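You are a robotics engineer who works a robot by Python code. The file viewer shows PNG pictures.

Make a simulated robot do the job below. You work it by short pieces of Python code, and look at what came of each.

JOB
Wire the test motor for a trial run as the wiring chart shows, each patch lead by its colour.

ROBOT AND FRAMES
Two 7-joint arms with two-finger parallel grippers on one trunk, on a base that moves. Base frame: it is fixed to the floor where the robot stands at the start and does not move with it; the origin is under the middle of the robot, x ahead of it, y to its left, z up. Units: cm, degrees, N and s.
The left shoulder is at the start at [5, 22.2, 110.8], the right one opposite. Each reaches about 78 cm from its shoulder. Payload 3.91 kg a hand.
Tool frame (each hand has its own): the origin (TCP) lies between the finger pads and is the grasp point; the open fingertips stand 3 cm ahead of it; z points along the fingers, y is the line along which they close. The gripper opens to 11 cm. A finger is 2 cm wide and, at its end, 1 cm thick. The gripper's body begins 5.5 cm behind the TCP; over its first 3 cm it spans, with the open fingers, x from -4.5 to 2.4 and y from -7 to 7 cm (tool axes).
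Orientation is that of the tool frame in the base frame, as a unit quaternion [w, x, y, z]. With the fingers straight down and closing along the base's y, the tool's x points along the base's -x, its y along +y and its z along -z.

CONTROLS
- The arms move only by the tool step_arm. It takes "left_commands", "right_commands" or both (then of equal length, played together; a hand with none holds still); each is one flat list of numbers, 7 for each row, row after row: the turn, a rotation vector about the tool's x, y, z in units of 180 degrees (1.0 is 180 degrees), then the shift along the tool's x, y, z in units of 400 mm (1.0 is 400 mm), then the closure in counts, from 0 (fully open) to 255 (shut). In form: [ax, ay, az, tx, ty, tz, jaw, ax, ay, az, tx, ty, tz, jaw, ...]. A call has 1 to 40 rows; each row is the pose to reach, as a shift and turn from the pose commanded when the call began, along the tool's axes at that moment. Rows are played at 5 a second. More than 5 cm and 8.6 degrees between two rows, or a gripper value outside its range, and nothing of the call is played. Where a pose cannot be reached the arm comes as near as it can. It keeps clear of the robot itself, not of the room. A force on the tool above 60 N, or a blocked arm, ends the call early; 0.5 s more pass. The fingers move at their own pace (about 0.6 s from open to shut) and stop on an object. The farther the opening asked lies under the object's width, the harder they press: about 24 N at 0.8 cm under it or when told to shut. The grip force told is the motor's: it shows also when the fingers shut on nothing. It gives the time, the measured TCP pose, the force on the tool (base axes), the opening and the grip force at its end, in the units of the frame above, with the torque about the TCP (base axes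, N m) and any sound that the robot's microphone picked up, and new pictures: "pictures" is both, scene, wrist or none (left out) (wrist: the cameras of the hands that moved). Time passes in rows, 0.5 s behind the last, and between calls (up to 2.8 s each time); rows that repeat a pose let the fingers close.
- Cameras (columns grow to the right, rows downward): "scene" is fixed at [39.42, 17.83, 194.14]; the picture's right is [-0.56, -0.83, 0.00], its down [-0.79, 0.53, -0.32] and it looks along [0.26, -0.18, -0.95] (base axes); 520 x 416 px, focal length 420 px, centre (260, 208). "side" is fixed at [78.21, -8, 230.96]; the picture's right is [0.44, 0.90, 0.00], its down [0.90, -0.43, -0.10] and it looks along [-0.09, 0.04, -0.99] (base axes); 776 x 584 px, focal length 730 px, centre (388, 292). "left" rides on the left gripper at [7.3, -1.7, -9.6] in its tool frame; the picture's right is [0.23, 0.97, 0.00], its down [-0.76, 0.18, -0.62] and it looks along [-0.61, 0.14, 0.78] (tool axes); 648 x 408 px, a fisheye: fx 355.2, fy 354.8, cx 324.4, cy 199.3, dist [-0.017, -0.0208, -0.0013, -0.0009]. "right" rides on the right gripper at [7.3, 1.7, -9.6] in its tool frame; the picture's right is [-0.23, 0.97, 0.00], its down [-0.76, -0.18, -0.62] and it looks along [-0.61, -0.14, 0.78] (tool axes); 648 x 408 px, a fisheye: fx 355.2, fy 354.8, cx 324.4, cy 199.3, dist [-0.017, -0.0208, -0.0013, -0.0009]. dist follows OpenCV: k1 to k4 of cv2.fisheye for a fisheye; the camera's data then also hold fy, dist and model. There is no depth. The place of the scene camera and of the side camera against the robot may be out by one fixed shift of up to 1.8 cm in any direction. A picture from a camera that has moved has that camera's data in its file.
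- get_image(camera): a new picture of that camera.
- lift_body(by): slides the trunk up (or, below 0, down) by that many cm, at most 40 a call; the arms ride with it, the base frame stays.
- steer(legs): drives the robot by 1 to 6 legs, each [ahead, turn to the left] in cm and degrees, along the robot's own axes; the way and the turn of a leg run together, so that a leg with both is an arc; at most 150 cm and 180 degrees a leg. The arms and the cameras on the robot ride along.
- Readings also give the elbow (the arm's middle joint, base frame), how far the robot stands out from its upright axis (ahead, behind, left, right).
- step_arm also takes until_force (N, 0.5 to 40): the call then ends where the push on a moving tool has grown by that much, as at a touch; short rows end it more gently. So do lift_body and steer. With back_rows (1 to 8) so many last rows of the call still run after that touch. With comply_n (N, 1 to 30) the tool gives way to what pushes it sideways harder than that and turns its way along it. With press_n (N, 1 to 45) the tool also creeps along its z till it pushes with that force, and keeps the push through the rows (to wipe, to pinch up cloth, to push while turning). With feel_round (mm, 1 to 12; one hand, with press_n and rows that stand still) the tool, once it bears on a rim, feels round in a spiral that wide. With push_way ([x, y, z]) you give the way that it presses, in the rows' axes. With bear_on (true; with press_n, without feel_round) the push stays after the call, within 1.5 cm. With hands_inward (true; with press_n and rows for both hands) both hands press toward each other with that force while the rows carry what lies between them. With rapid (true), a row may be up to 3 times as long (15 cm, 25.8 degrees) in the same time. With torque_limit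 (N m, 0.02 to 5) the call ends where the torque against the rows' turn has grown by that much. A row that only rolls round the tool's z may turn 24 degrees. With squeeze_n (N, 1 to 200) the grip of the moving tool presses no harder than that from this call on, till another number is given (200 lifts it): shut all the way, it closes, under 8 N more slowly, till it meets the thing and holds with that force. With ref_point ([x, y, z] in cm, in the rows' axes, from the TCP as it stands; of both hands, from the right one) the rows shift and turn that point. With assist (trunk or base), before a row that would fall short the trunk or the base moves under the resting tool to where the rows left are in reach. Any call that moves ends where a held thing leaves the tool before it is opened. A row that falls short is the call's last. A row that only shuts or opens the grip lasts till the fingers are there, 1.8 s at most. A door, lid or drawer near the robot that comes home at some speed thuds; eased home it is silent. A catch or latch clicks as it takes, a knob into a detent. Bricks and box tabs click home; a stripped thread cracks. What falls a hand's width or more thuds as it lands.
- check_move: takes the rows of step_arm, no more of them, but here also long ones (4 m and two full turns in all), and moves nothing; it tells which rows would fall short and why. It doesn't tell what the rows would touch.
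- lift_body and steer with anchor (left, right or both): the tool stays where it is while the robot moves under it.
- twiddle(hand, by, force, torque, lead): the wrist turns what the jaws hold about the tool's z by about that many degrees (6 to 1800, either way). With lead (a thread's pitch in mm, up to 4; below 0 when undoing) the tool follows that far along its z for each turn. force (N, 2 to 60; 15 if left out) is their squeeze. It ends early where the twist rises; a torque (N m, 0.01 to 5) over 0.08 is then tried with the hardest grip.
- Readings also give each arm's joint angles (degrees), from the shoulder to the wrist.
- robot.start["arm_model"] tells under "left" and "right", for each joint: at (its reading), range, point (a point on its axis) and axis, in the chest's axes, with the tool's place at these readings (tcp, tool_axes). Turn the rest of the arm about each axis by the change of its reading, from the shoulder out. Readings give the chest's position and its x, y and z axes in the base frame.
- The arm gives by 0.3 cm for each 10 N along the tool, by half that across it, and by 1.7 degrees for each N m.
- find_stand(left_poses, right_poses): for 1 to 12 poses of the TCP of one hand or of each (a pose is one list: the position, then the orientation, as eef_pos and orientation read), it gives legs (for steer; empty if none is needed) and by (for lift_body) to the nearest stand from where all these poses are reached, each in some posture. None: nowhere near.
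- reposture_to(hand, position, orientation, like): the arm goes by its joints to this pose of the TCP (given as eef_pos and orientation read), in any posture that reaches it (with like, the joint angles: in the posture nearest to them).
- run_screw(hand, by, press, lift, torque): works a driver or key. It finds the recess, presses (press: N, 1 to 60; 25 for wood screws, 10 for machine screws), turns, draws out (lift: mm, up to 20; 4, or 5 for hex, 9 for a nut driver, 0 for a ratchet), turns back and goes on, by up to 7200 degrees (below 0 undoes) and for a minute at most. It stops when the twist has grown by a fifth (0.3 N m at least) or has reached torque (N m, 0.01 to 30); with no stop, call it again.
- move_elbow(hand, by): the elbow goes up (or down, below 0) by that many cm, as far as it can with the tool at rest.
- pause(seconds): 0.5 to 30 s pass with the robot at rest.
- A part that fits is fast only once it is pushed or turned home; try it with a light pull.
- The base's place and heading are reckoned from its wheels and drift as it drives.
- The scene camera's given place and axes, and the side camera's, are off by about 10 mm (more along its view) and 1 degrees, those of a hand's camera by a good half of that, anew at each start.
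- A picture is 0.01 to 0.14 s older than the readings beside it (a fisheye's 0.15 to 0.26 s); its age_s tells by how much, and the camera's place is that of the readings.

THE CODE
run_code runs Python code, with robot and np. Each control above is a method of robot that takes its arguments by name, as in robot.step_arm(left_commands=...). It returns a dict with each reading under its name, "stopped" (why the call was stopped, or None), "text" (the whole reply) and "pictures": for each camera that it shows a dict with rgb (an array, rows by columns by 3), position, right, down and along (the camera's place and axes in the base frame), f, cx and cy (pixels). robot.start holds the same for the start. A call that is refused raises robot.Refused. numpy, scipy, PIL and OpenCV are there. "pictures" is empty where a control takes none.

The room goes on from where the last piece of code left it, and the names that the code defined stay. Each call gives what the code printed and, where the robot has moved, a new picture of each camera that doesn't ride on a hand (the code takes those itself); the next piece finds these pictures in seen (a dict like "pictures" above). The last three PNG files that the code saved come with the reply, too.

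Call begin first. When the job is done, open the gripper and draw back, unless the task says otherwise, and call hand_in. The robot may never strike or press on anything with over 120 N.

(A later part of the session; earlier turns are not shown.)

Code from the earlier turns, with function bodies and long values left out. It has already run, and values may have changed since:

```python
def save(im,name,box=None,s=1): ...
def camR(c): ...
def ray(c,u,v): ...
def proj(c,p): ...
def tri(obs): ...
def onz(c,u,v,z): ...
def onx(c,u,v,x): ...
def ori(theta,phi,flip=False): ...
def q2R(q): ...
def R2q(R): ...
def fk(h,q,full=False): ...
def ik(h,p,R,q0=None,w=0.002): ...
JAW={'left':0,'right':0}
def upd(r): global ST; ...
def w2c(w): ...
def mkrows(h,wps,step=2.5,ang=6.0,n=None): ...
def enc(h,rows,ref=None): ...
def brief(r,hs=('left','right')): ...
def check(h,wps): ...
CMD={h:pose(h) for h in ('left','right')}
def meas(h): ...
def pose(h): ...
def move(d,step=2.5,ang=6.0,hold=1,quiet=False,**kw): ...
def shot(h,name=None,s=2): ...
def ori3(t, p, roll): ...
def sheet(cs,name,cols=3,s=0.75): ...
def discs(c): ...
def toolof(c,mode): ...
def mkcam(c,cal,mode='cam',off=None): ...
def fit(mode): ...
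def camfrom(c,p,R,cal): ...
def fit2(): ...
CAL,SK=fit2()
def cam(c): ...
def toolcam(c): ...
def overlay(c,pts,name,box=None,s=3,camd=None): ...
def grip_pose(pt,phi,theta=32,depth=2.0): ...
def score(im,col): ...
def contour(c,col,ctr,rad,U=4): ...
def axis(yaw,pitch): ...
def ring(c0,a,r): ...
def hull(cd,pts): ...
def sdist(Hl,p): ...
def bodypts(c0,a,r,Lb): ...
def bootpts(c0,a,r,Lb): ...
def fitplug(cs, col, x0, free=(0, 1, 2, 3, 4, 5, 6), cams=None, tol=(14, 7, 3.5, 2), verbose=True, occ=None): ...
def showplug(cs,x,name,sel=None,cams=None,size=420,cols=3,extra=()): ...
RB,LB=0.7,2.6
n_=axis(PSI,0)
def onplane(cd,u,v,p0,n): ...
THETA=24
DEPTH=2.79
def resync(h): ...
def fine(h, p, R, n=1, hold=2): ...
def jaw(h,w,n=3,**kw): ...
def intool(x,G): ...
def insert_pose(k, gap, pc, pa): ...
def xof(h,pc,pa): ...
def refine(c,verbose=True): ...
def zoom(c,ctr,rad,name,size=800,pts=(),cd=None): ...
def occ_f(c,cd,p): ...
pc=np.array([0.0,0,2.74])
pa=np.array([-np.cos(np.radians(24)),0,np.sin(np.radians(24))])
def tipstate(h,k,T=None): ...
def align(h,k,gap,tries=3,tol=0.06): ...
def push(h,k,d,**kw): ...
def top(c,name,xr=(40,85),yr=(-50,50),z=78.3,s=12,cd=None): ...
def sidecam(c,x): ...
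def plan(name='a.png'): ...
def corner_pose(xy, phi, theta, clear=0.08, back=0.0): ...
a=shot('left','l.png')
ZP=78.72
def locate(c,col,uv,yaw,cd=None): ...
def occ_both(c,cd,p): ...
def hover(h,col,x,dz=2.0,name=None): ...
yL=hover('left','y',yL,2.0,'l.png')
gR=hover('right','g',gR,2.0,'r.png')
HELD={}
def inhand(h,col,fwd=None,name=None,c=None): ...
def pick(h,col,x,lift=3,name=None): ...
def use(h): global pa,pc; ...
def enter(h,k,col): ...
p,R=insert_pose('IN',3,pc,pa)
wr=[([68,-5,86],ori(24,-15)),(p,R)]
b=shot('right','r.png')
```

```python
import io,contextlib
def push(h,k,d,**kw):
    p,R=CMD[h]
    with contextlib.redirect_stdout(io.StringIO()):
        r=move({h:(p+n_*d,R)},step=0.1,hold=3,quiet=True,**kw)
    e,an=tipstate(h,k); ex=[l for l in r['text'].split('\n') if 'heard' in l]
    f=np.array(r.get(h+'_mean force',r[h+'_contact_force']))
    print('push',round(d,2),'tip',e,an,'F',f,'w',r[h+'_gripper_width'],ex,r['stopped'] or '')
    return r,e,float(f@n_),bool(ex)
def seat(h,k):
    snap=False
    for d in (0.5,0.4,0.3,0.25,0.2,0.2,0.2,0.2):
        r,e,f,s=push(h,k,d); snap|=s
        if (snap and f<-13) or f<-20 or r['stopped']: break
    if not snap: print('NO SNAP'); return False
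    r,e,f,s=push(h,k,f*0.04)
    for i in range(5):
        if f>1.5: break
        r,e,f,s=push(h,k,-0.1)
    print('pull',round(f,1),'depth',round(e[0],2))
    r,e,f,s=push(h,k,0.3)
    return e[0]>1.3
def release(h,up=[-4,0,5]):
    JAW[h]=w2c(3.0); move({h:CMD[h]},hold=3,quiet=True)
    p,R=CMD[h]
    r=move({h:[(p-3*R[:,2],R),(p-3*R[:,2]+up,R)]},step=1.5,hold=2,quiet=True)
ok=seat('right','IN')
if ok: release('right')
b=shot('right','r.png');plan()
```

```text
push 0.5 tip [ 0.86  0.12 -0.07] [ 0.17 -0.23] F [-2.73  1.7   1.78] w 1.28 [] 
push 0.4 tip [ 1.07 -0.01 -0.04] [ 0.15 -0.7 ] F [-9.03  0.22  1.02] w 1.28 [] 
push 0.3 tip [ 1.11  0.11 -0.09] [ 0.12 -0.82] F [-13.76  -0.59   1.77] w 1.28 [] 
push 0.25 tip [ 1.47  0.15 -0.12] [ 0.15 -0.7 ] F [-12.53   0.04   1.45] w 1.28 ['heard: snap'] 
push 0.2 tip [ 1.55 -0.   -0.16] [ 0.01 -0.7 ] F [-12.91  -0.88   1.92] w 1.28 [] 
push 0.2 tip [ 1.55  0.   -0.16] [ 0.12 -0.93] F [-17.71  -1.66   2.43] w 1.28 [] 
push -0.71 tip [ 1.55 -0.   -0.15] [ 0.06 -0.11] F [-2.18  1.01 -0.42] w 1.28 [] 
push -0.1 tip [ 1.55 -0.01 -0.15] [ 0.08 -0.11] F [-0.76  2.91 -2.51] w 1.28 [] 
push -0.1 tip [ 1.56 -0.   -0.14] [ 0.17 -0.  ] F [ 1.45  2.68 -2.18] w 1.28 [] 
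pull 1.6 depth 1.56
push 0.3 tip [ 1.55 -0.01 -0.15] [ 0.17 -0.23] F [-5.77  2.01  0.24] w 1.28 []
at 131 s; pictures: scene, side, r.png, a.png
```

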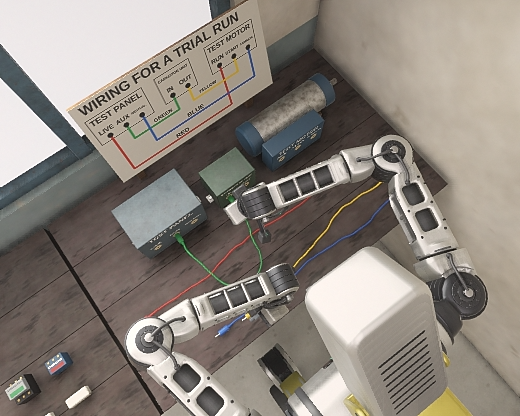

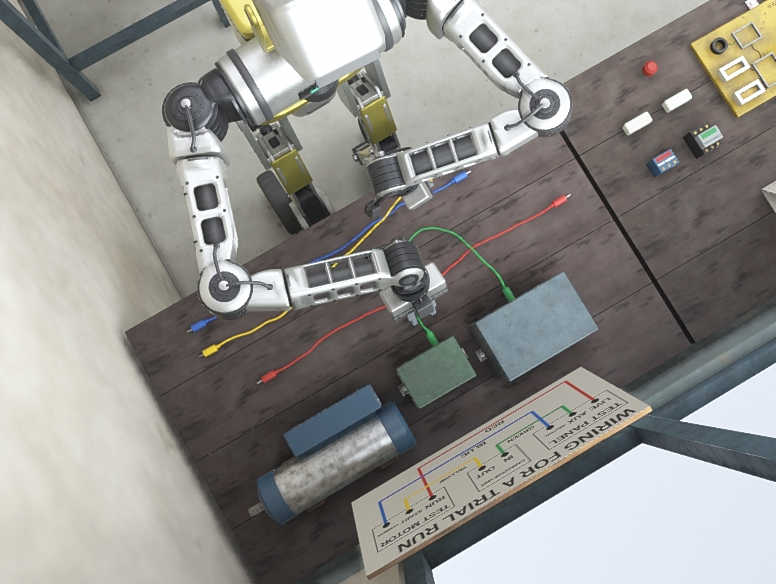

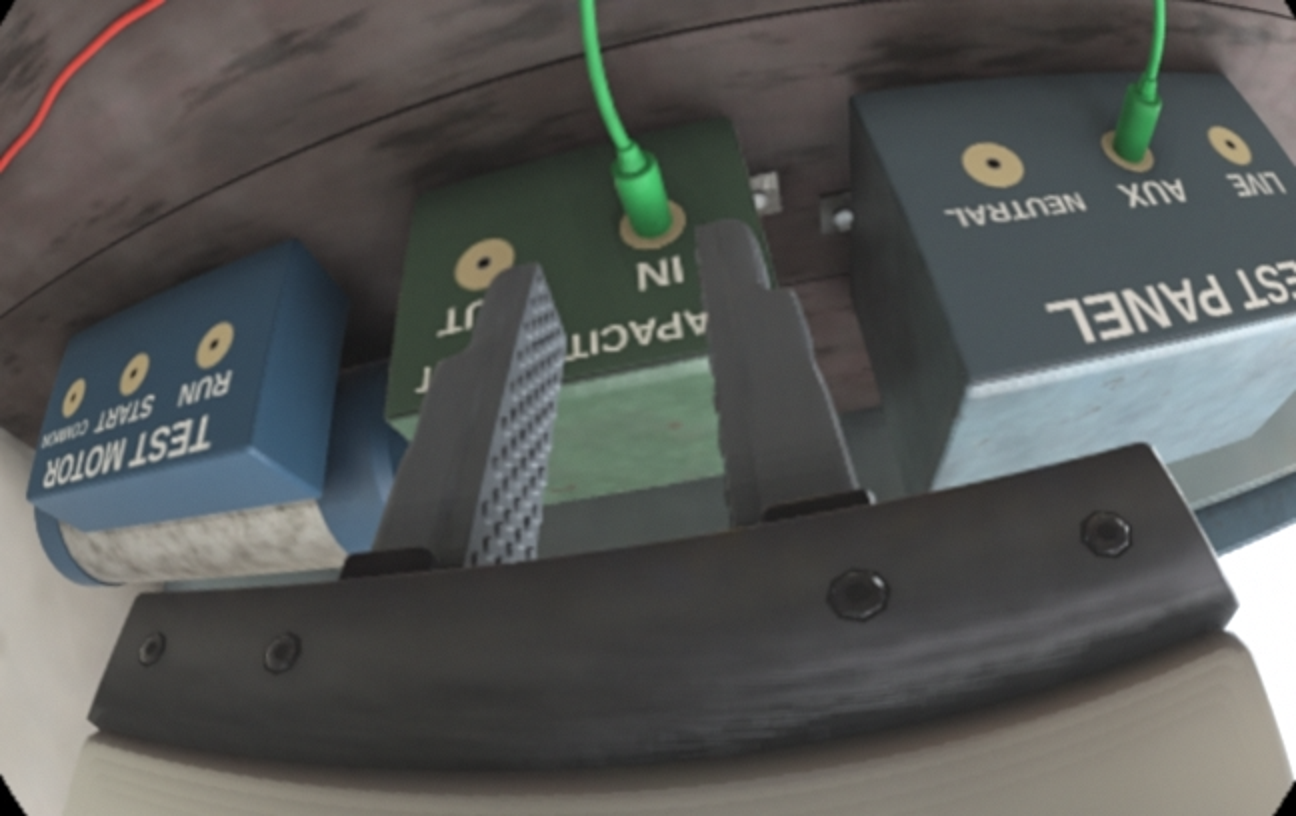

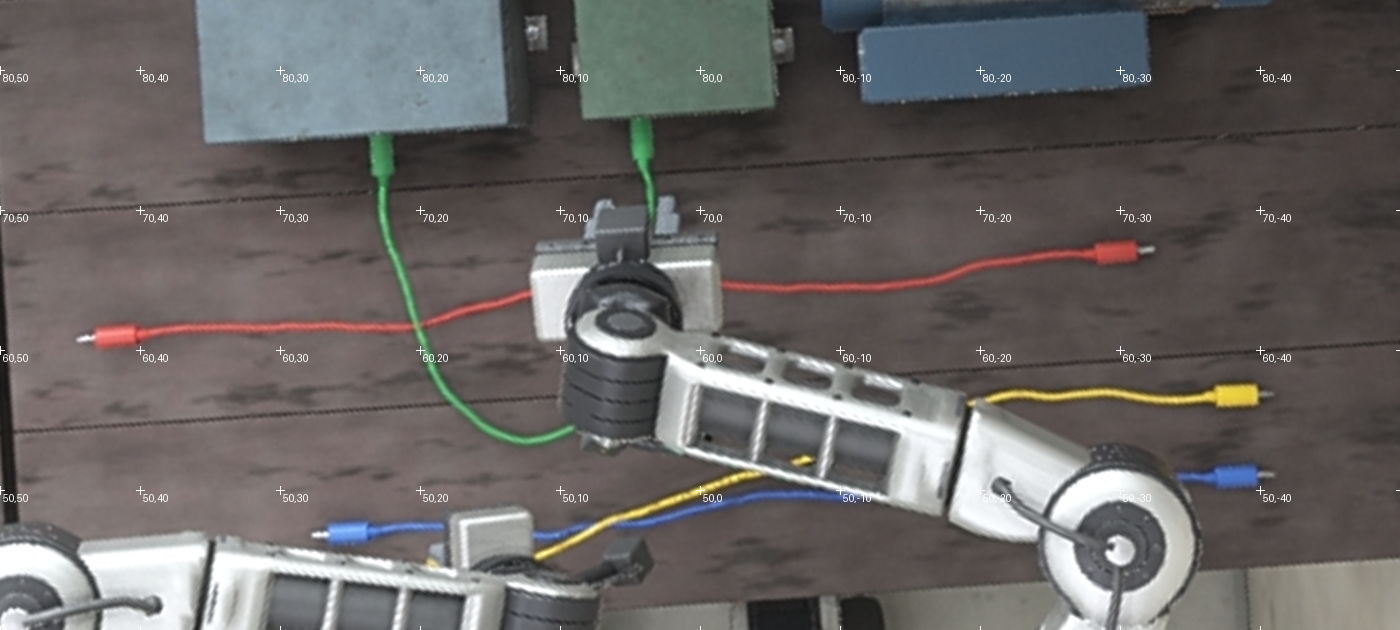

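```python
JAW['right']=w2c(3.6)
wr=[([65,-10,94],ori(24,-25)),([65,-22,91],ori(24,-65)),grip_pose([67.2,-29.7,ZP+5],-88,THETA,DEPTH)]
check('right',wr)
r=move({'right':wr},hold=3)
b=shot('right','r.png')
uv=proj(cam(b),[67.2,-29.7,ZP]);print(uv)
rR,sel=locate(b,'r',uv,-88); showplug([b],rR,'a.png',sel)
```

```text
every row is in reach
r t 134.9 pos [67.04, -28.47, 86.35] F [-0.2, 0.1, -1.6] M [-0.01, -0.01, 0.01] w 3.58 g 0.0 q [83.5, 56.2, -99.3, 94.0, -112.3, 92.0, -46.3] elb [45.35, -38.45, 110.9]
  >> right joints allow a turn about the tool's z of: [220.0, -130.0]
  err right [-0.12  0.1   0.08] [ 0.06  0.17 -0.16]
[305.43  62.7 ]
plug [ 67.22 -29.59  78.72 -85.25   0.     0.7    2.6 ] rms 0.46 [116]
at 135 s; pictures: scene, side, r.png, a.png
```

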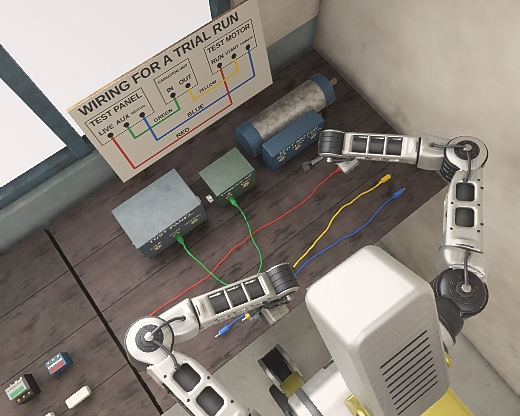

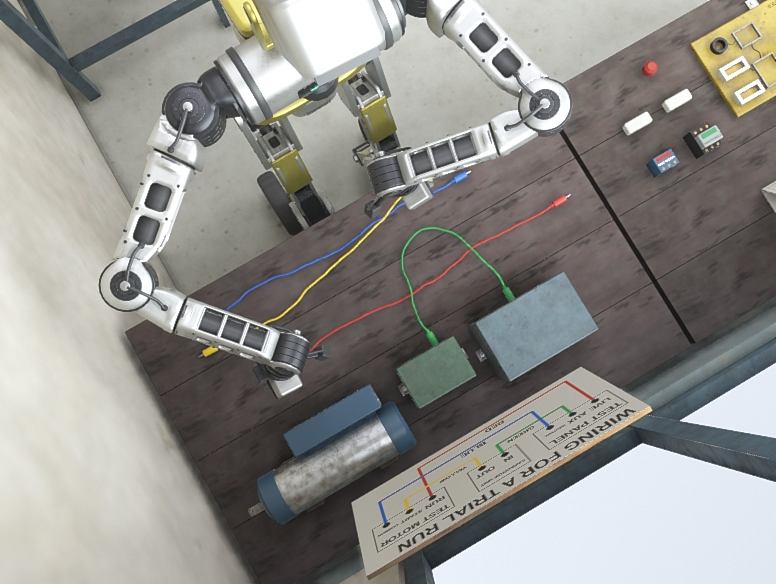

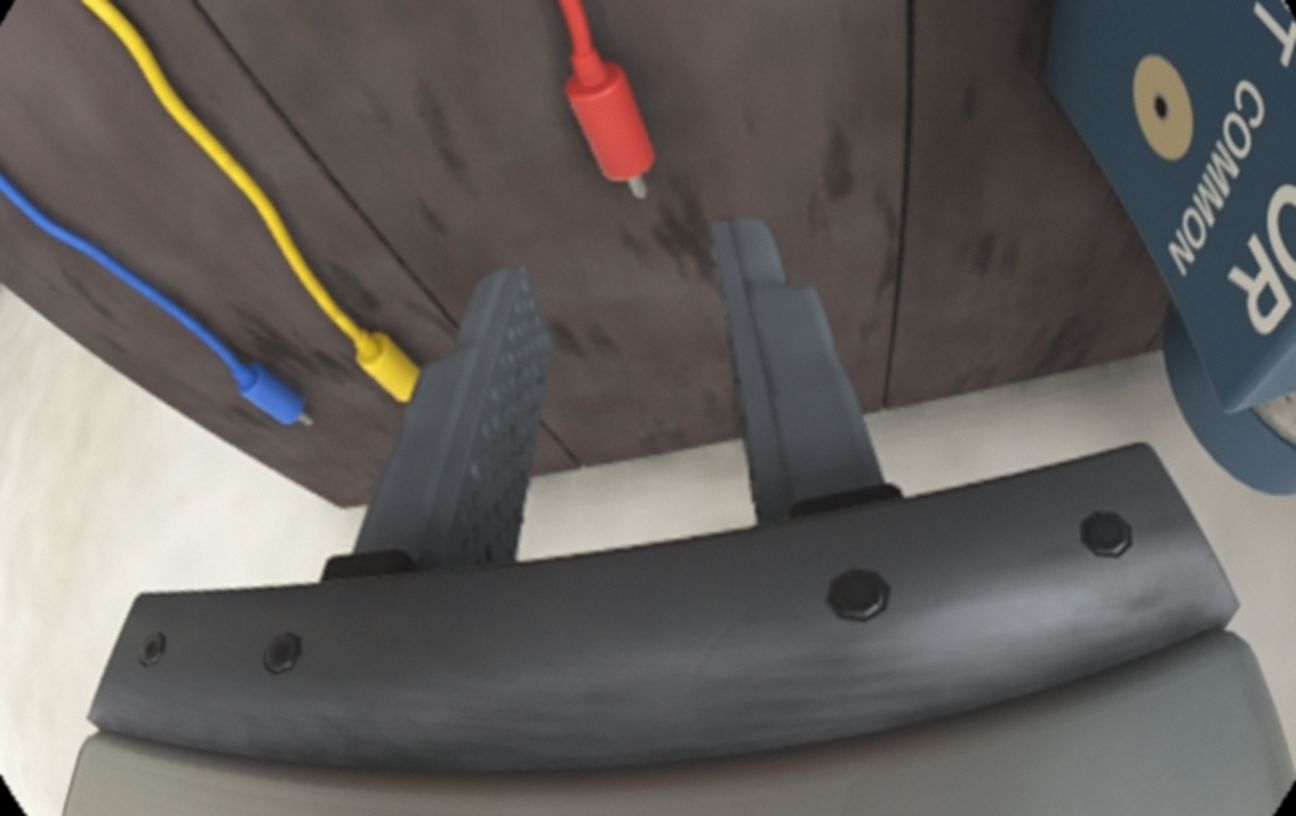

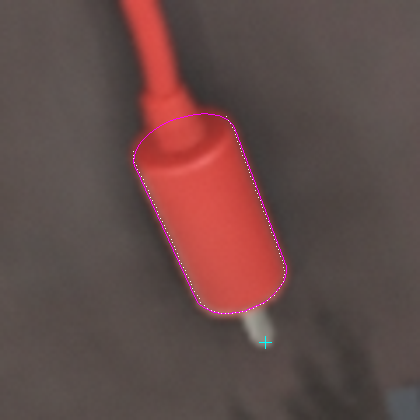

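```python
def pick(h,col,x,lift=3,name=None):
    p,R=grip_pose(x[:3],x[3],THETA,DEPTH); p[2]=81.17
    resync(h); move({h:(p+[0,0,0.6],R)},step=0.7,hold=2,quiet=True)
    resync(h); r=move({h:(p,R)},step=0.15,hold=2,quiet=True,until_force=4)
    pm,Rm=meas(h); print('at',pm-p,'F',r[h+'_contact_force'])
    if pm[2]-p[2]>0.13 and not r['stopped']:
        r=move({h:(CMD[h][0]-[0,0,pm[2]-p[2]],R)},step=0.1,hold=2,quiet=True,until_force=3)
        pm,Rm=meas(h); print('at',pm-p,'F',r[h+'_contact_force'])
    JAW[h]=w2c(1.9); move({h:CMD[h]},hold=1,quiet=True)
    JAW[h]=255.; r=move({h:CMD[h]},hold=4,quiet=True)
    pm,Rm=meas(h); fwd=(x[:3]-(pm+DEPTH*Rm[:,2]))@axis(x[3],0)
    print('closed w',r[h+'_gripper_width'],'g',r[h+'_grasp_force'],'F',r[h+'_contact_force'],'fwd',round(fwd,2))
    r=move({h:(CMD[h][0]+[0,0,lift],CMD[h][1])},step=1,hold=2,quiet=True)
    print('lifted w',r[h+'_gripper_width'])
    HELD[h+'fwd']=fwd
    return inhand(h,col,fwd,name)
rR=hover('right','r',rR)
pick('right','r',rR,3,'l.png')
use('right'); p,R=insert_pose('RUN',3,pc,pa)
wr=[([67,-27,86.5],ori(24,-55)),([68,-21,86.5],ori(24,-20)),(p,R)]
check('right',wr)
r=move({'right':wr},step=1.0,ang=4)
b=shot('right','r.png');plan()
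```

```text
err right [ 0.31 -0.07 -0.28] [ 0.08 -0.09 -0.08]
plug [ 67.43 -29.53  78.72 -85.53   0.     0.7    2.6 ] rms 0.72 [126]
at [-0.11  0.05  0.06] F [-0.2, -0.6, -0.3]
closed w 1.27 g 24.0 F [0.4, -0.4, 0.6] fwd 0.01
lifted w 1.27
plug [ 0.2   0.09 -0.14  0.    5.13  0.7   2.6 ] rms 0.32 [61]
plug [0.01 0.14 0.01 0.   4.43 0.7  2.6 ] rms 0.35 [60]
every row is in reach
r t 147.2 pos [71.28, -15.52, 85.77] F [-0.3, 1.0, -1.1] M [0.02, 0.03, -0.01] w 1.27 g 24.0 q [83.8, 52.3, -100.2, 100.0, -113.3, 63.7, -123.8] elb [46.97, -37.22, 110.73]
  >> right joints allow a turn about the tool's z of: [340.0, -50.0]
  err right [-0.1  -0.14  0.07] [-0.21 -0.25 -0.  ]
at 147 s; pictures: scene, side, l.png, r.png, a.png
```

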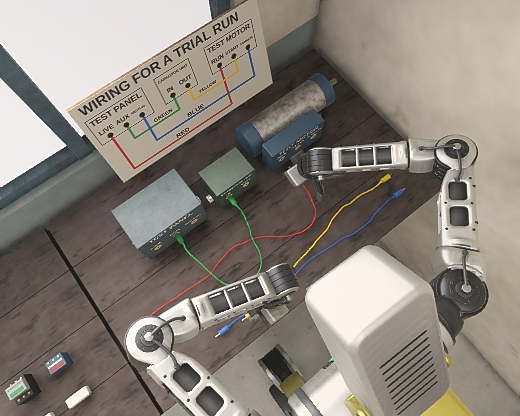

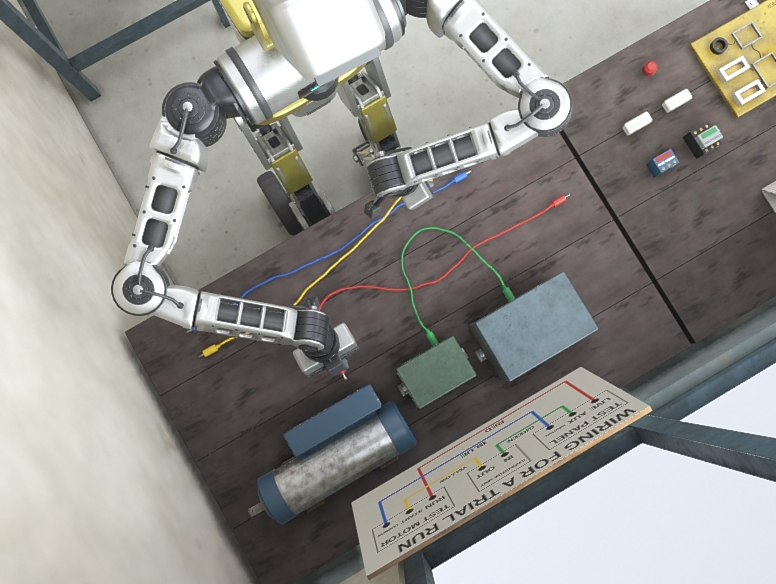

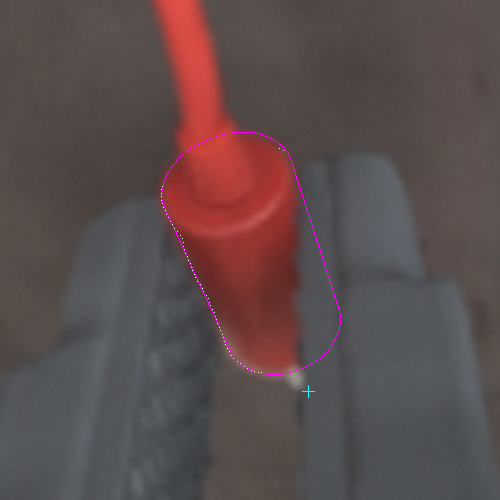

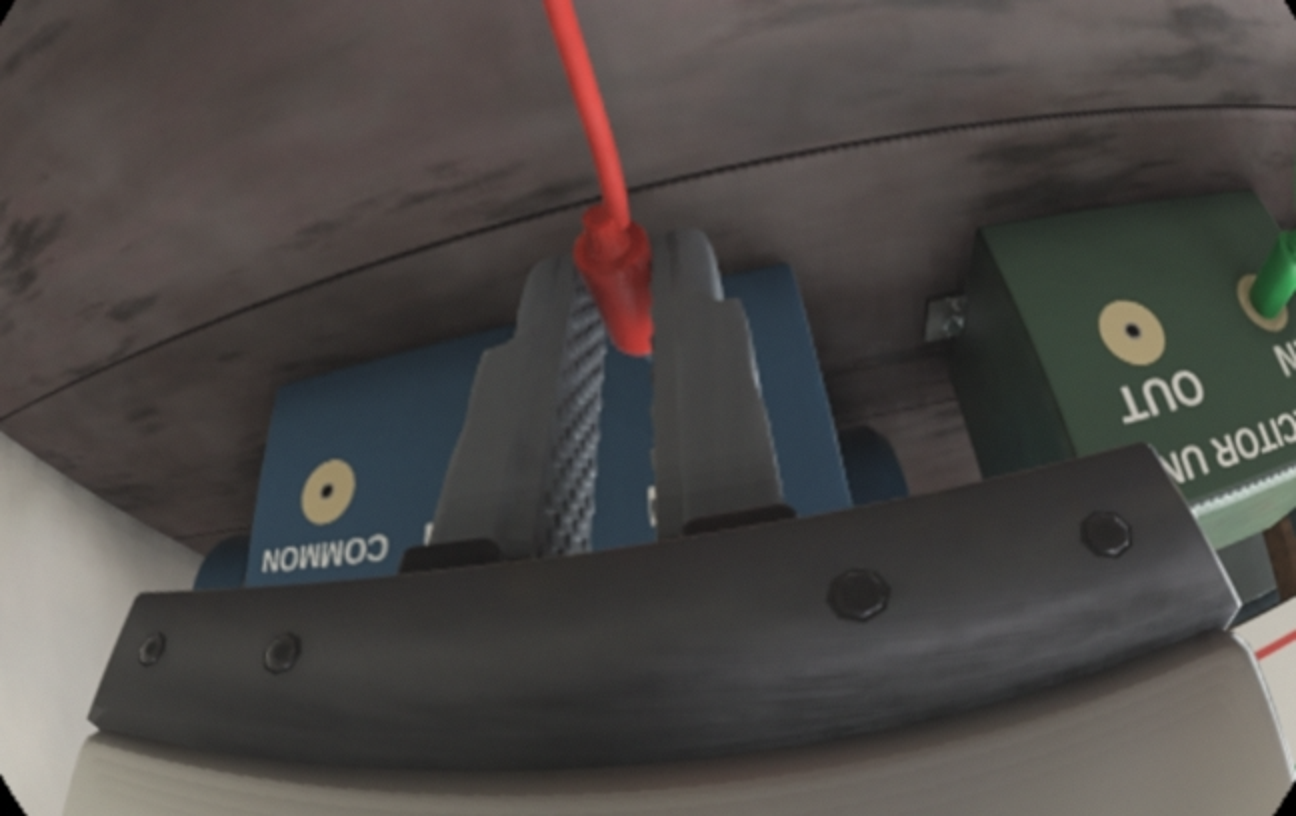

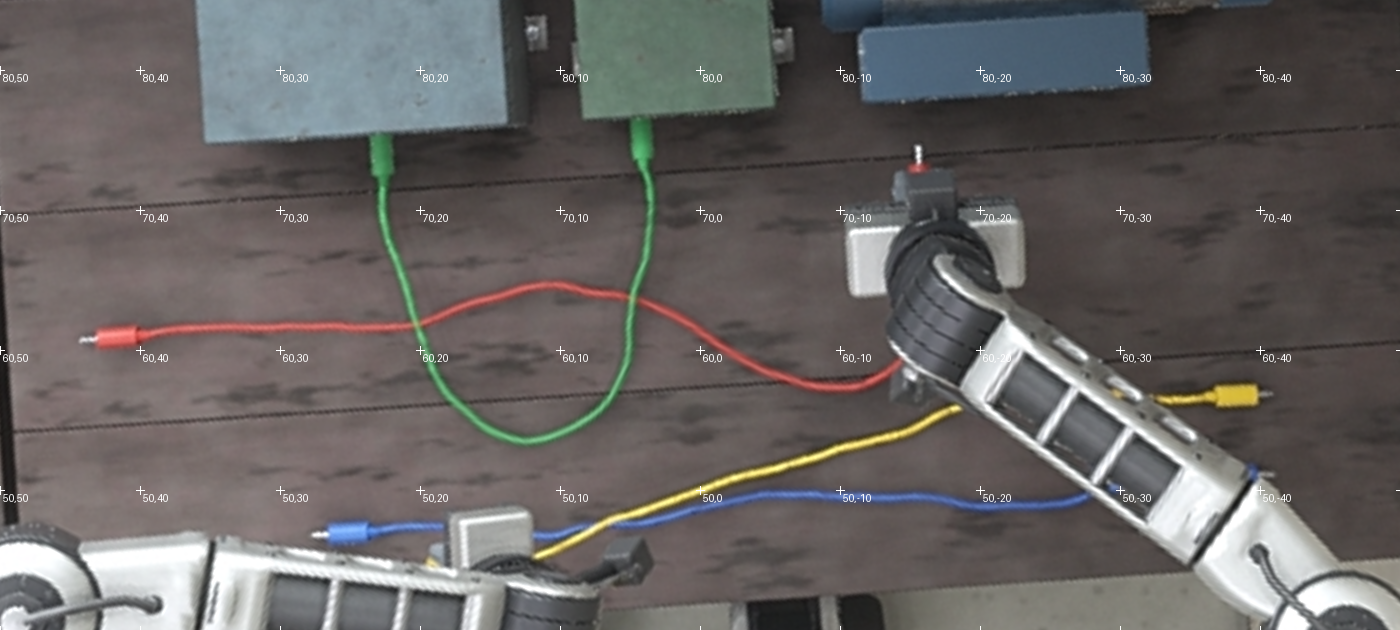

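```python
e=enter('right','RUN','r')
b=shot('right','r.png')
```

```text
plug [-1.1   0.44  0.82  0.   -0.01  0.7   2.6 ] rms 0.36 [57]
plug [ 0.01  0.17 -0.01  0.    2.74  0.7   2.6 ] rms 0.57 [57]
refine right ['COM'] [ 0.01  0.05 -0.06  0.03  0.01  0.01] res 0.1
tip (in,left,up) [-0.35  0.03  0.02] angles [0.18 0.07]
entered: tip [0.43 0.07 0.06] [ 0.06 -0.04] F [-2.9, -1.0, 0.6] False
at 152 s; pictures: scene, side, a.png, r.png
```

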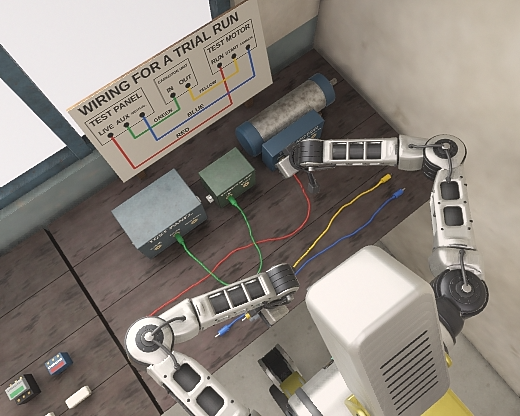

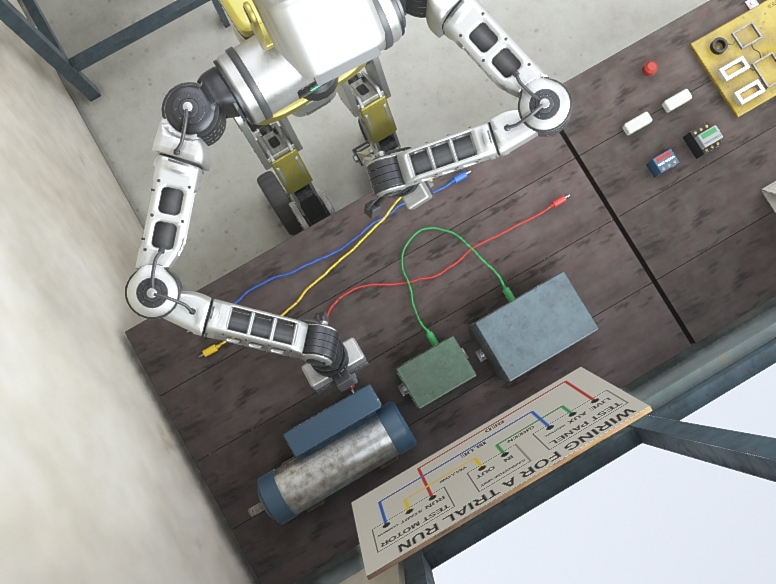

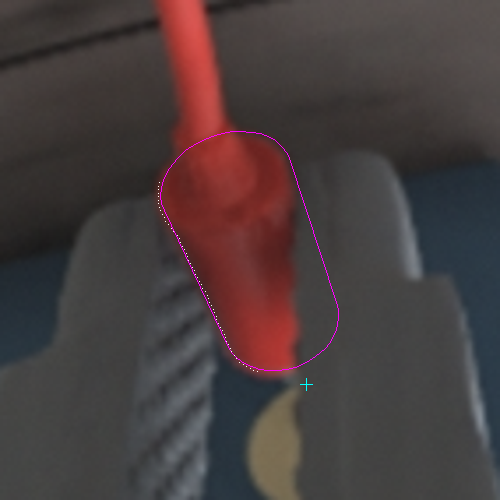

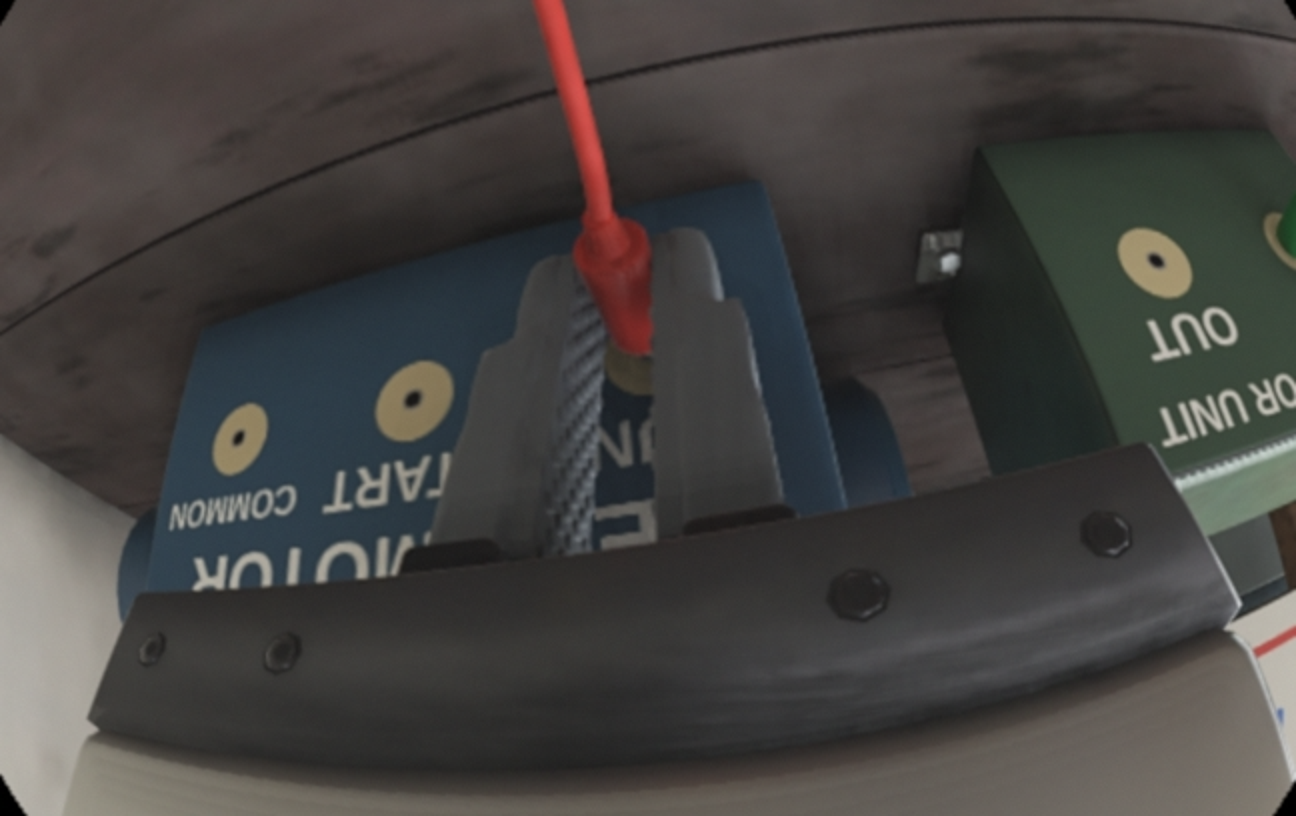

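```python
r,e,f,s=push('right','RUN',0.2)
r,e,f,s=push('right','RUN',0.2)
if e[0]>0.6 and f>-8:
    def seat(h,k,steps=(0.5,0.4,0.3,0.25,0.2,0.2,0.2,0.2)):
        snap=False
        for d in steps:
            r,e,f,s=push(h,k,d); snap|=s
            if (snap and f<-14) or f<-20 or r['stopped']: break
        if not snap: print('NO SNAP'); return False
        r,e,f,s=push(h,k,f*0.04)
        for i in range(5):
            if f>1.5: break
            r,e,f,s=push(h,k,-0.1)
        print('pull',round(f,1),'depth',round(e[0],2))
        r,e,f,s=push(h,k,0.3)
        return e[0]>1.25
    ok=seat('right','RUN',(0.4,0.3,0.25,0.2,0.2,0.2,0.2))
    if ok: release('right')
b=shot('right','r.png')
```

```text
push 0.2 tip [0.6  0.02 0.11] [ 0.28 -0.17] F [-4.45 -0.34 -0.24] w 1.27 [] 
push 0.2 tip [0.67 0.04 0.04] [ 0.28 -0.17] F [-3.33 -0.18 -1.74] w 1.27 [] 
push 0.4 tip [ 0.84  0.16 -0.04] [ 0.17 -0.62] F [-7.63 -0.92 -0.27] w 1.27 [] 
push 0.3 tip [ 0.94 -0.    0.03] [ 0.03 -0.87] F [-11.68  -2.74   1.12] w 1.27 [] 
push 0.25 tip [1.38 0.06 0.01] [-0.01 -0.52] F [-10.66  -2.44   1.53] w 1.27 ['heard: snap'] 
push 0.2 tip [ 1.43  0.12 -0.15] [ 0.01 -0.76] F [-12.58  -3.16   0.99] w 1.27 [] 
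push 0.2 tip [ 1.43  0.14 -0.16] [ 0.26 -0.99] F [-18.21  -3.35   3.3 ] w 1.24 [] 
push -0.74 tip [ 1.44  0.12 -0.15] [-0.04 -0.17] F [-1.59 -1.1  -2.71] w 1.24 [] 
push -0.1 tip [ 1.44  0.12 -0.16] [-0.04 -0.17] F [ 1.28 -1.17 -3.36] w 1.24 [] 
push -0.1 tip [ 1.41 -0.03  0.01] [0.1  0.08] F [ 3.36 -0.3  -3.34] w 1.24 [] 
pull 3.3 depth 1.41
push 0.3 tip [ 1.41 -0.02  0.01] [ 0.01 -0.27] F [-3.44 -1.9   0.13] w 1.24 []
at 171 s; pictures: scene, side, r.png
```

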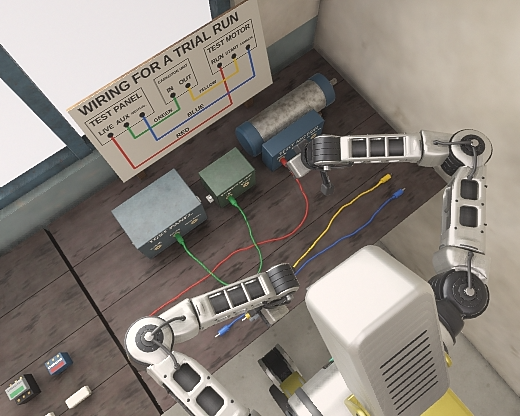

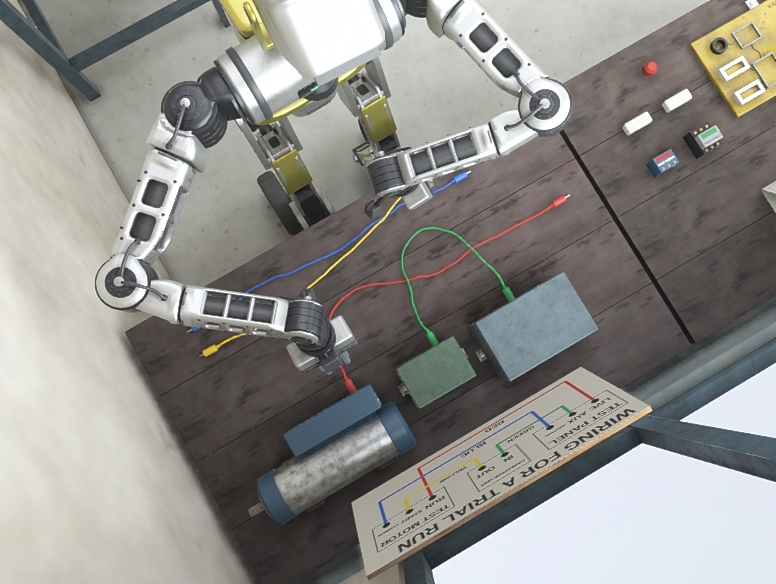

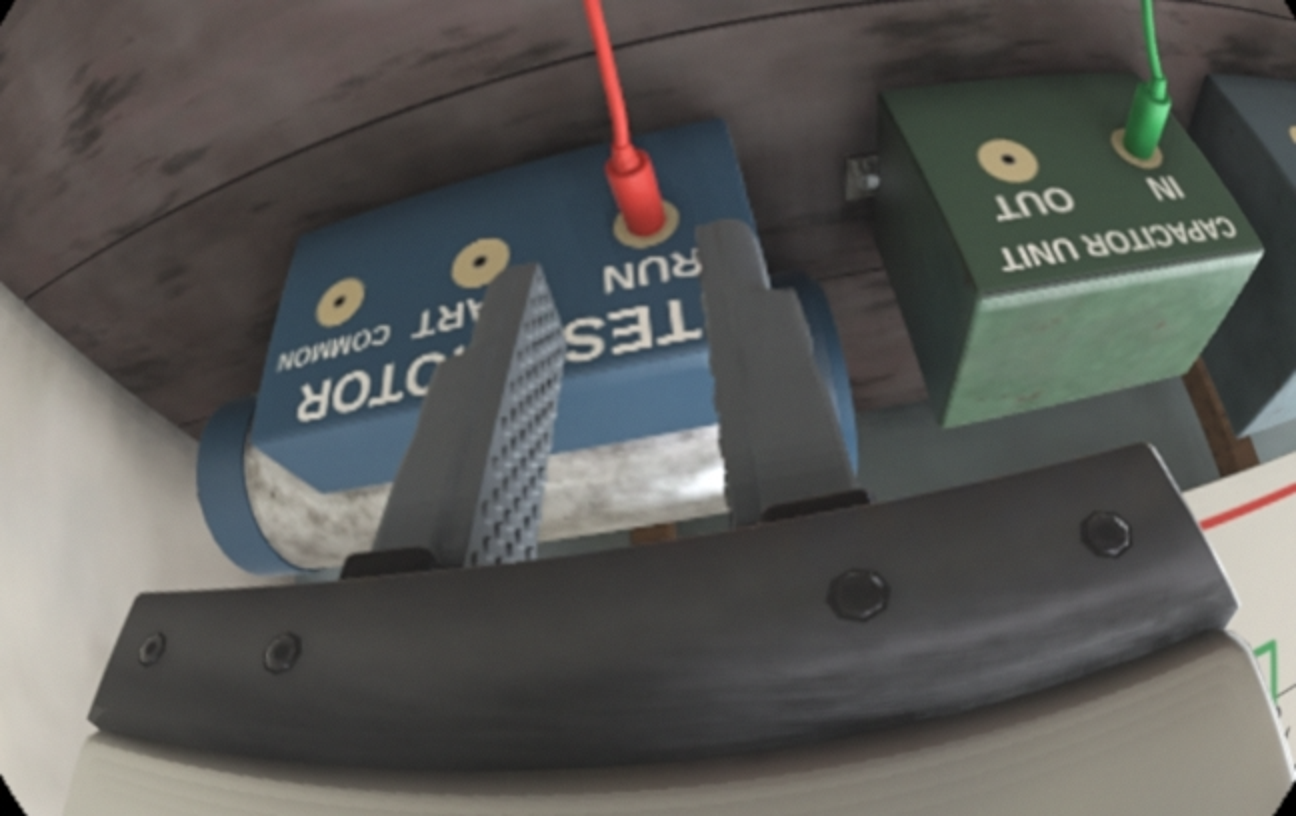

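```python
JAW['right']=w2c(3.6)
wr=[([62,-24,96],ori(24,-35)),([57,-34,93],ori(24,-70))]
check('right',wr)
r=move({'right':wr},hold=1)
inhand('left','y',HELD['leftfwd'],'l.png')
use('left'); p,R=insert_pose('OUT',3,pc,pa)
wl=[([50,8,90],ori(24,70)),([57,1,90],ori(24,40)),([65,-2,88],ori(24,14)),(p,R)]
check('left',wl)
r=move({'left':wl},step=1.2,ang=4)
a=shot('left','r.png');plan()
```

```text
every row is in reach
r t 173.5 pos [56.73, -33.89, 93.11] F [-0.5, 0.2, -0.1] M [0.02, 0.0, -0.01] w 3.58 g 0.2 q [88.1, 84.9, -94.4, 125.0, -115.3, 95.3, -64.3] elb [33.03, -45.58, 113.27]
  >> right joints allow a turn about the tool's z of: [230.0, -100.0]
  err right [-0.27  0.11  0.11] [0.04 0.22 0.36]
plug [-1.26 -0.32  0.75  0.   -1.94  0.7   2.6 ] rms 0.24 [54]
plug [ 0.04 -0.03 -0.06  0.   -0.28  0.7   2.6 ] rms 0.53 [53]
every row is in reach
l t 180.2 pos [70.36, -2.14, 85.76] F [0.4, -0.4, 0.4] M [-0.02, 0.02, -0.04] w 1.25 g 24.2 q [88.0, -11.6, -109.7, 63.2, -108.3, 66.3, -98.6] elb [50.7, 22.54, 111.74]
  >> left joints allow a turn about the tool's z of: [70.0, -290.0]
  err left [0.03 0.17 0.06] [ 0.1  -0.21  0.26]
at 180 s; pictures: scene, side, l.png, r.png, a.png
```

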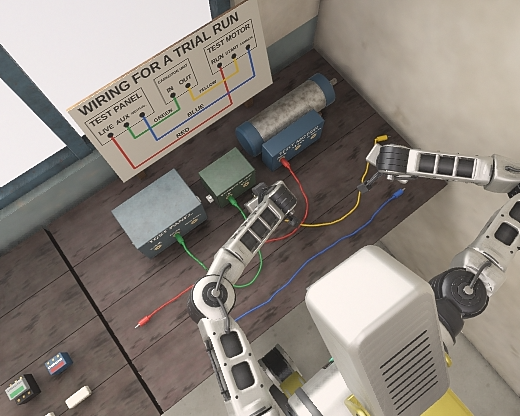

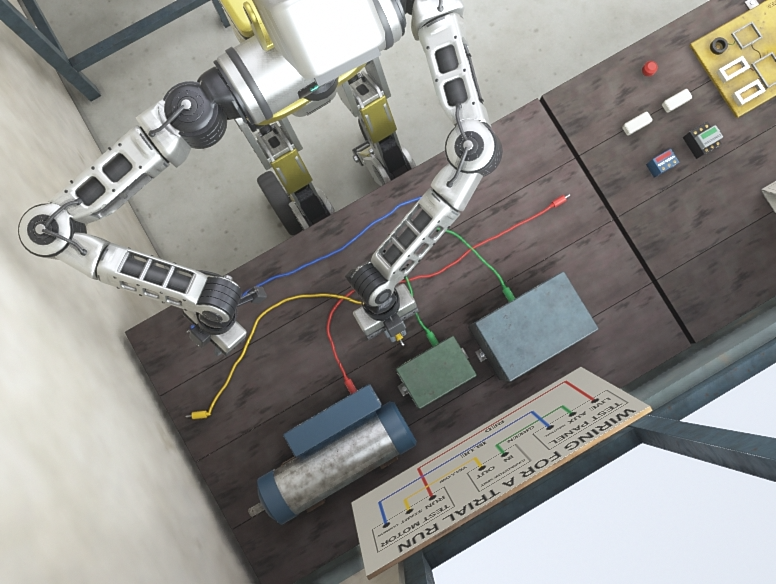

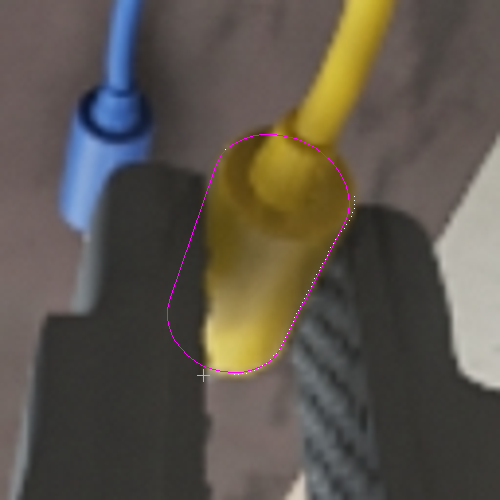

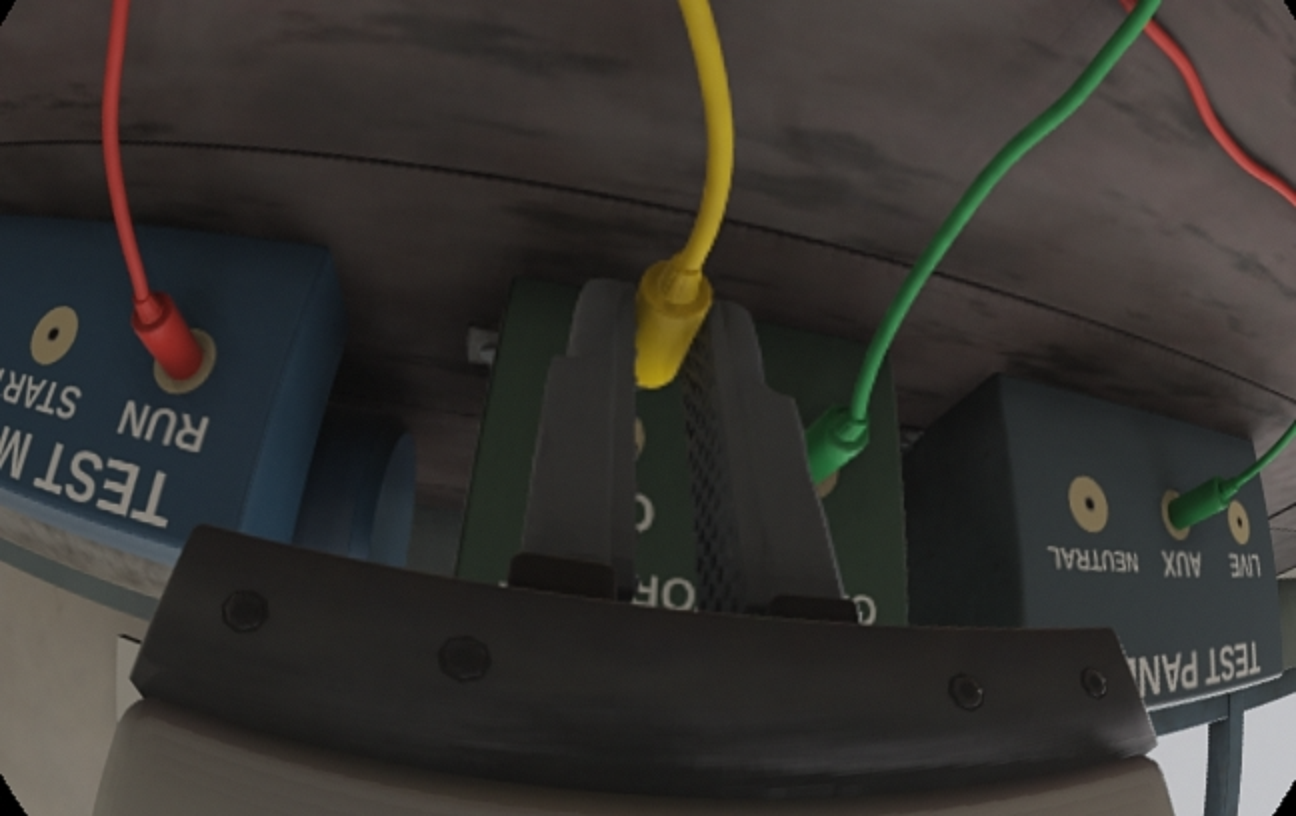

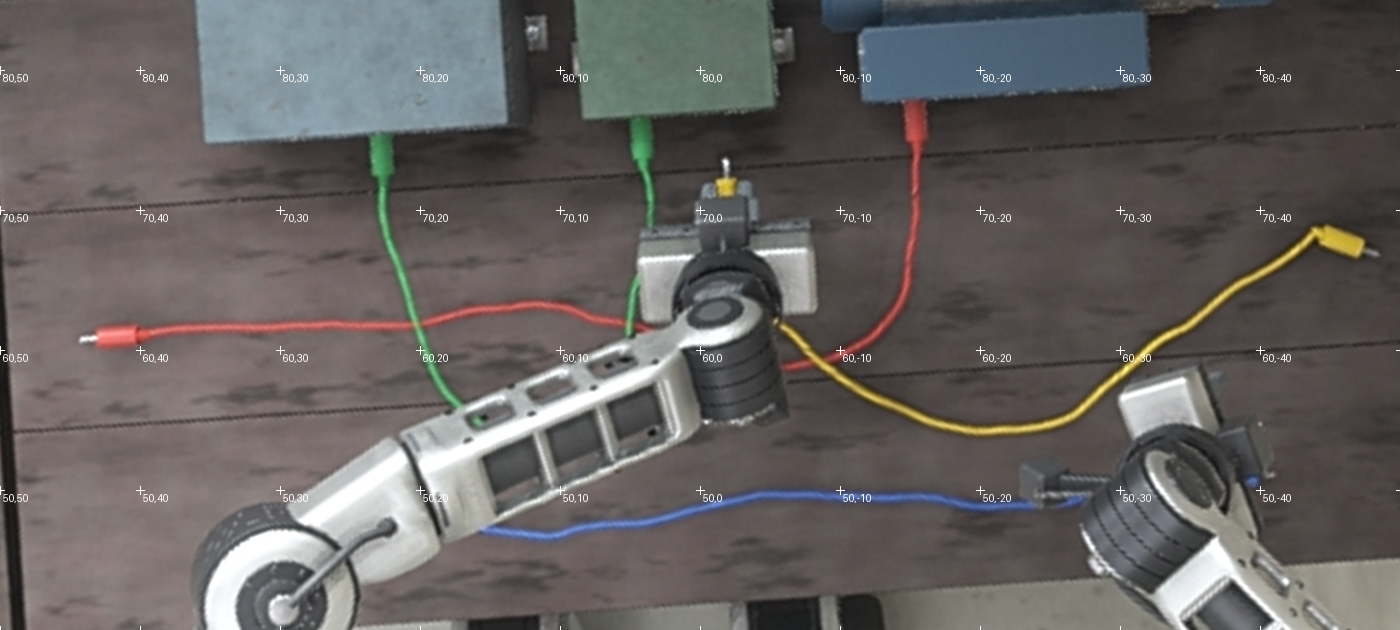

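```python
e=enter('left','OUT','y')
a=shot('left','l.png')
```

```text
plug [-0.24 -0.06  0.12  0.   -0.71  0.7   2.6 ] rms 0.18 [55]
plug [ 0.04  0.01 -0.08  0.    0.53  0.7   2.6 ] rms 0.27 [56]
refine left ['START', 'NEU', 'LIVE'] [-0.06 -0.03  0.03 -0.13 -0.01 -0.06] res 0.7
tip (in,left,up) [-0.48  0.03 -0.07] angles [-0.1  -0.51]
refine left ['START', 'NEU', 'LIVE'] [-0.    0.05  0.01 -0.02 -0.   -0.02] res 0.5
tip (in,left,up) [-0.4   0.14 -0.05] angles [-0.16  0.43]
refine left ['START', 'NEU'] [-0.08  0.1  -0.08  0.05  0.02  0.08] res 0.3
tip (in,left,up) [-0.48 -0.12  0.02] angles [-0.11 -0.4 ]
l t 186.9 pos [73.64, -2.41, 85.88] F [-2.0, -0.7, 0.0] M [-0.01, 0.0, -0.02] w 1.25 g 24.1 q [85.6, -16.2, -107.9, 48.1, -104.4, 65.4, -110.1] elb [50.27, 19.9, 110.51]
STOPPED stopped in row 12 (left hand): the force on the tool changed by as much as was asked; the commanded pose now lies on the row's line, as far along as the tool got
  >> left joints allow a turn about the tool's z of: [60.0, -290.0] | stopped in row 12 (left hand): the force on the tool changed by as much as was asked; the commanded pose now lies on the row's line, as far along as the tool got
entered: tip [ 0.25 -0.27  0.12] [-0.17 -0.38] F [-2.0, -0.7, 0.0] True
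at 187 s; pictures: scene, side, a.png, l.png
```

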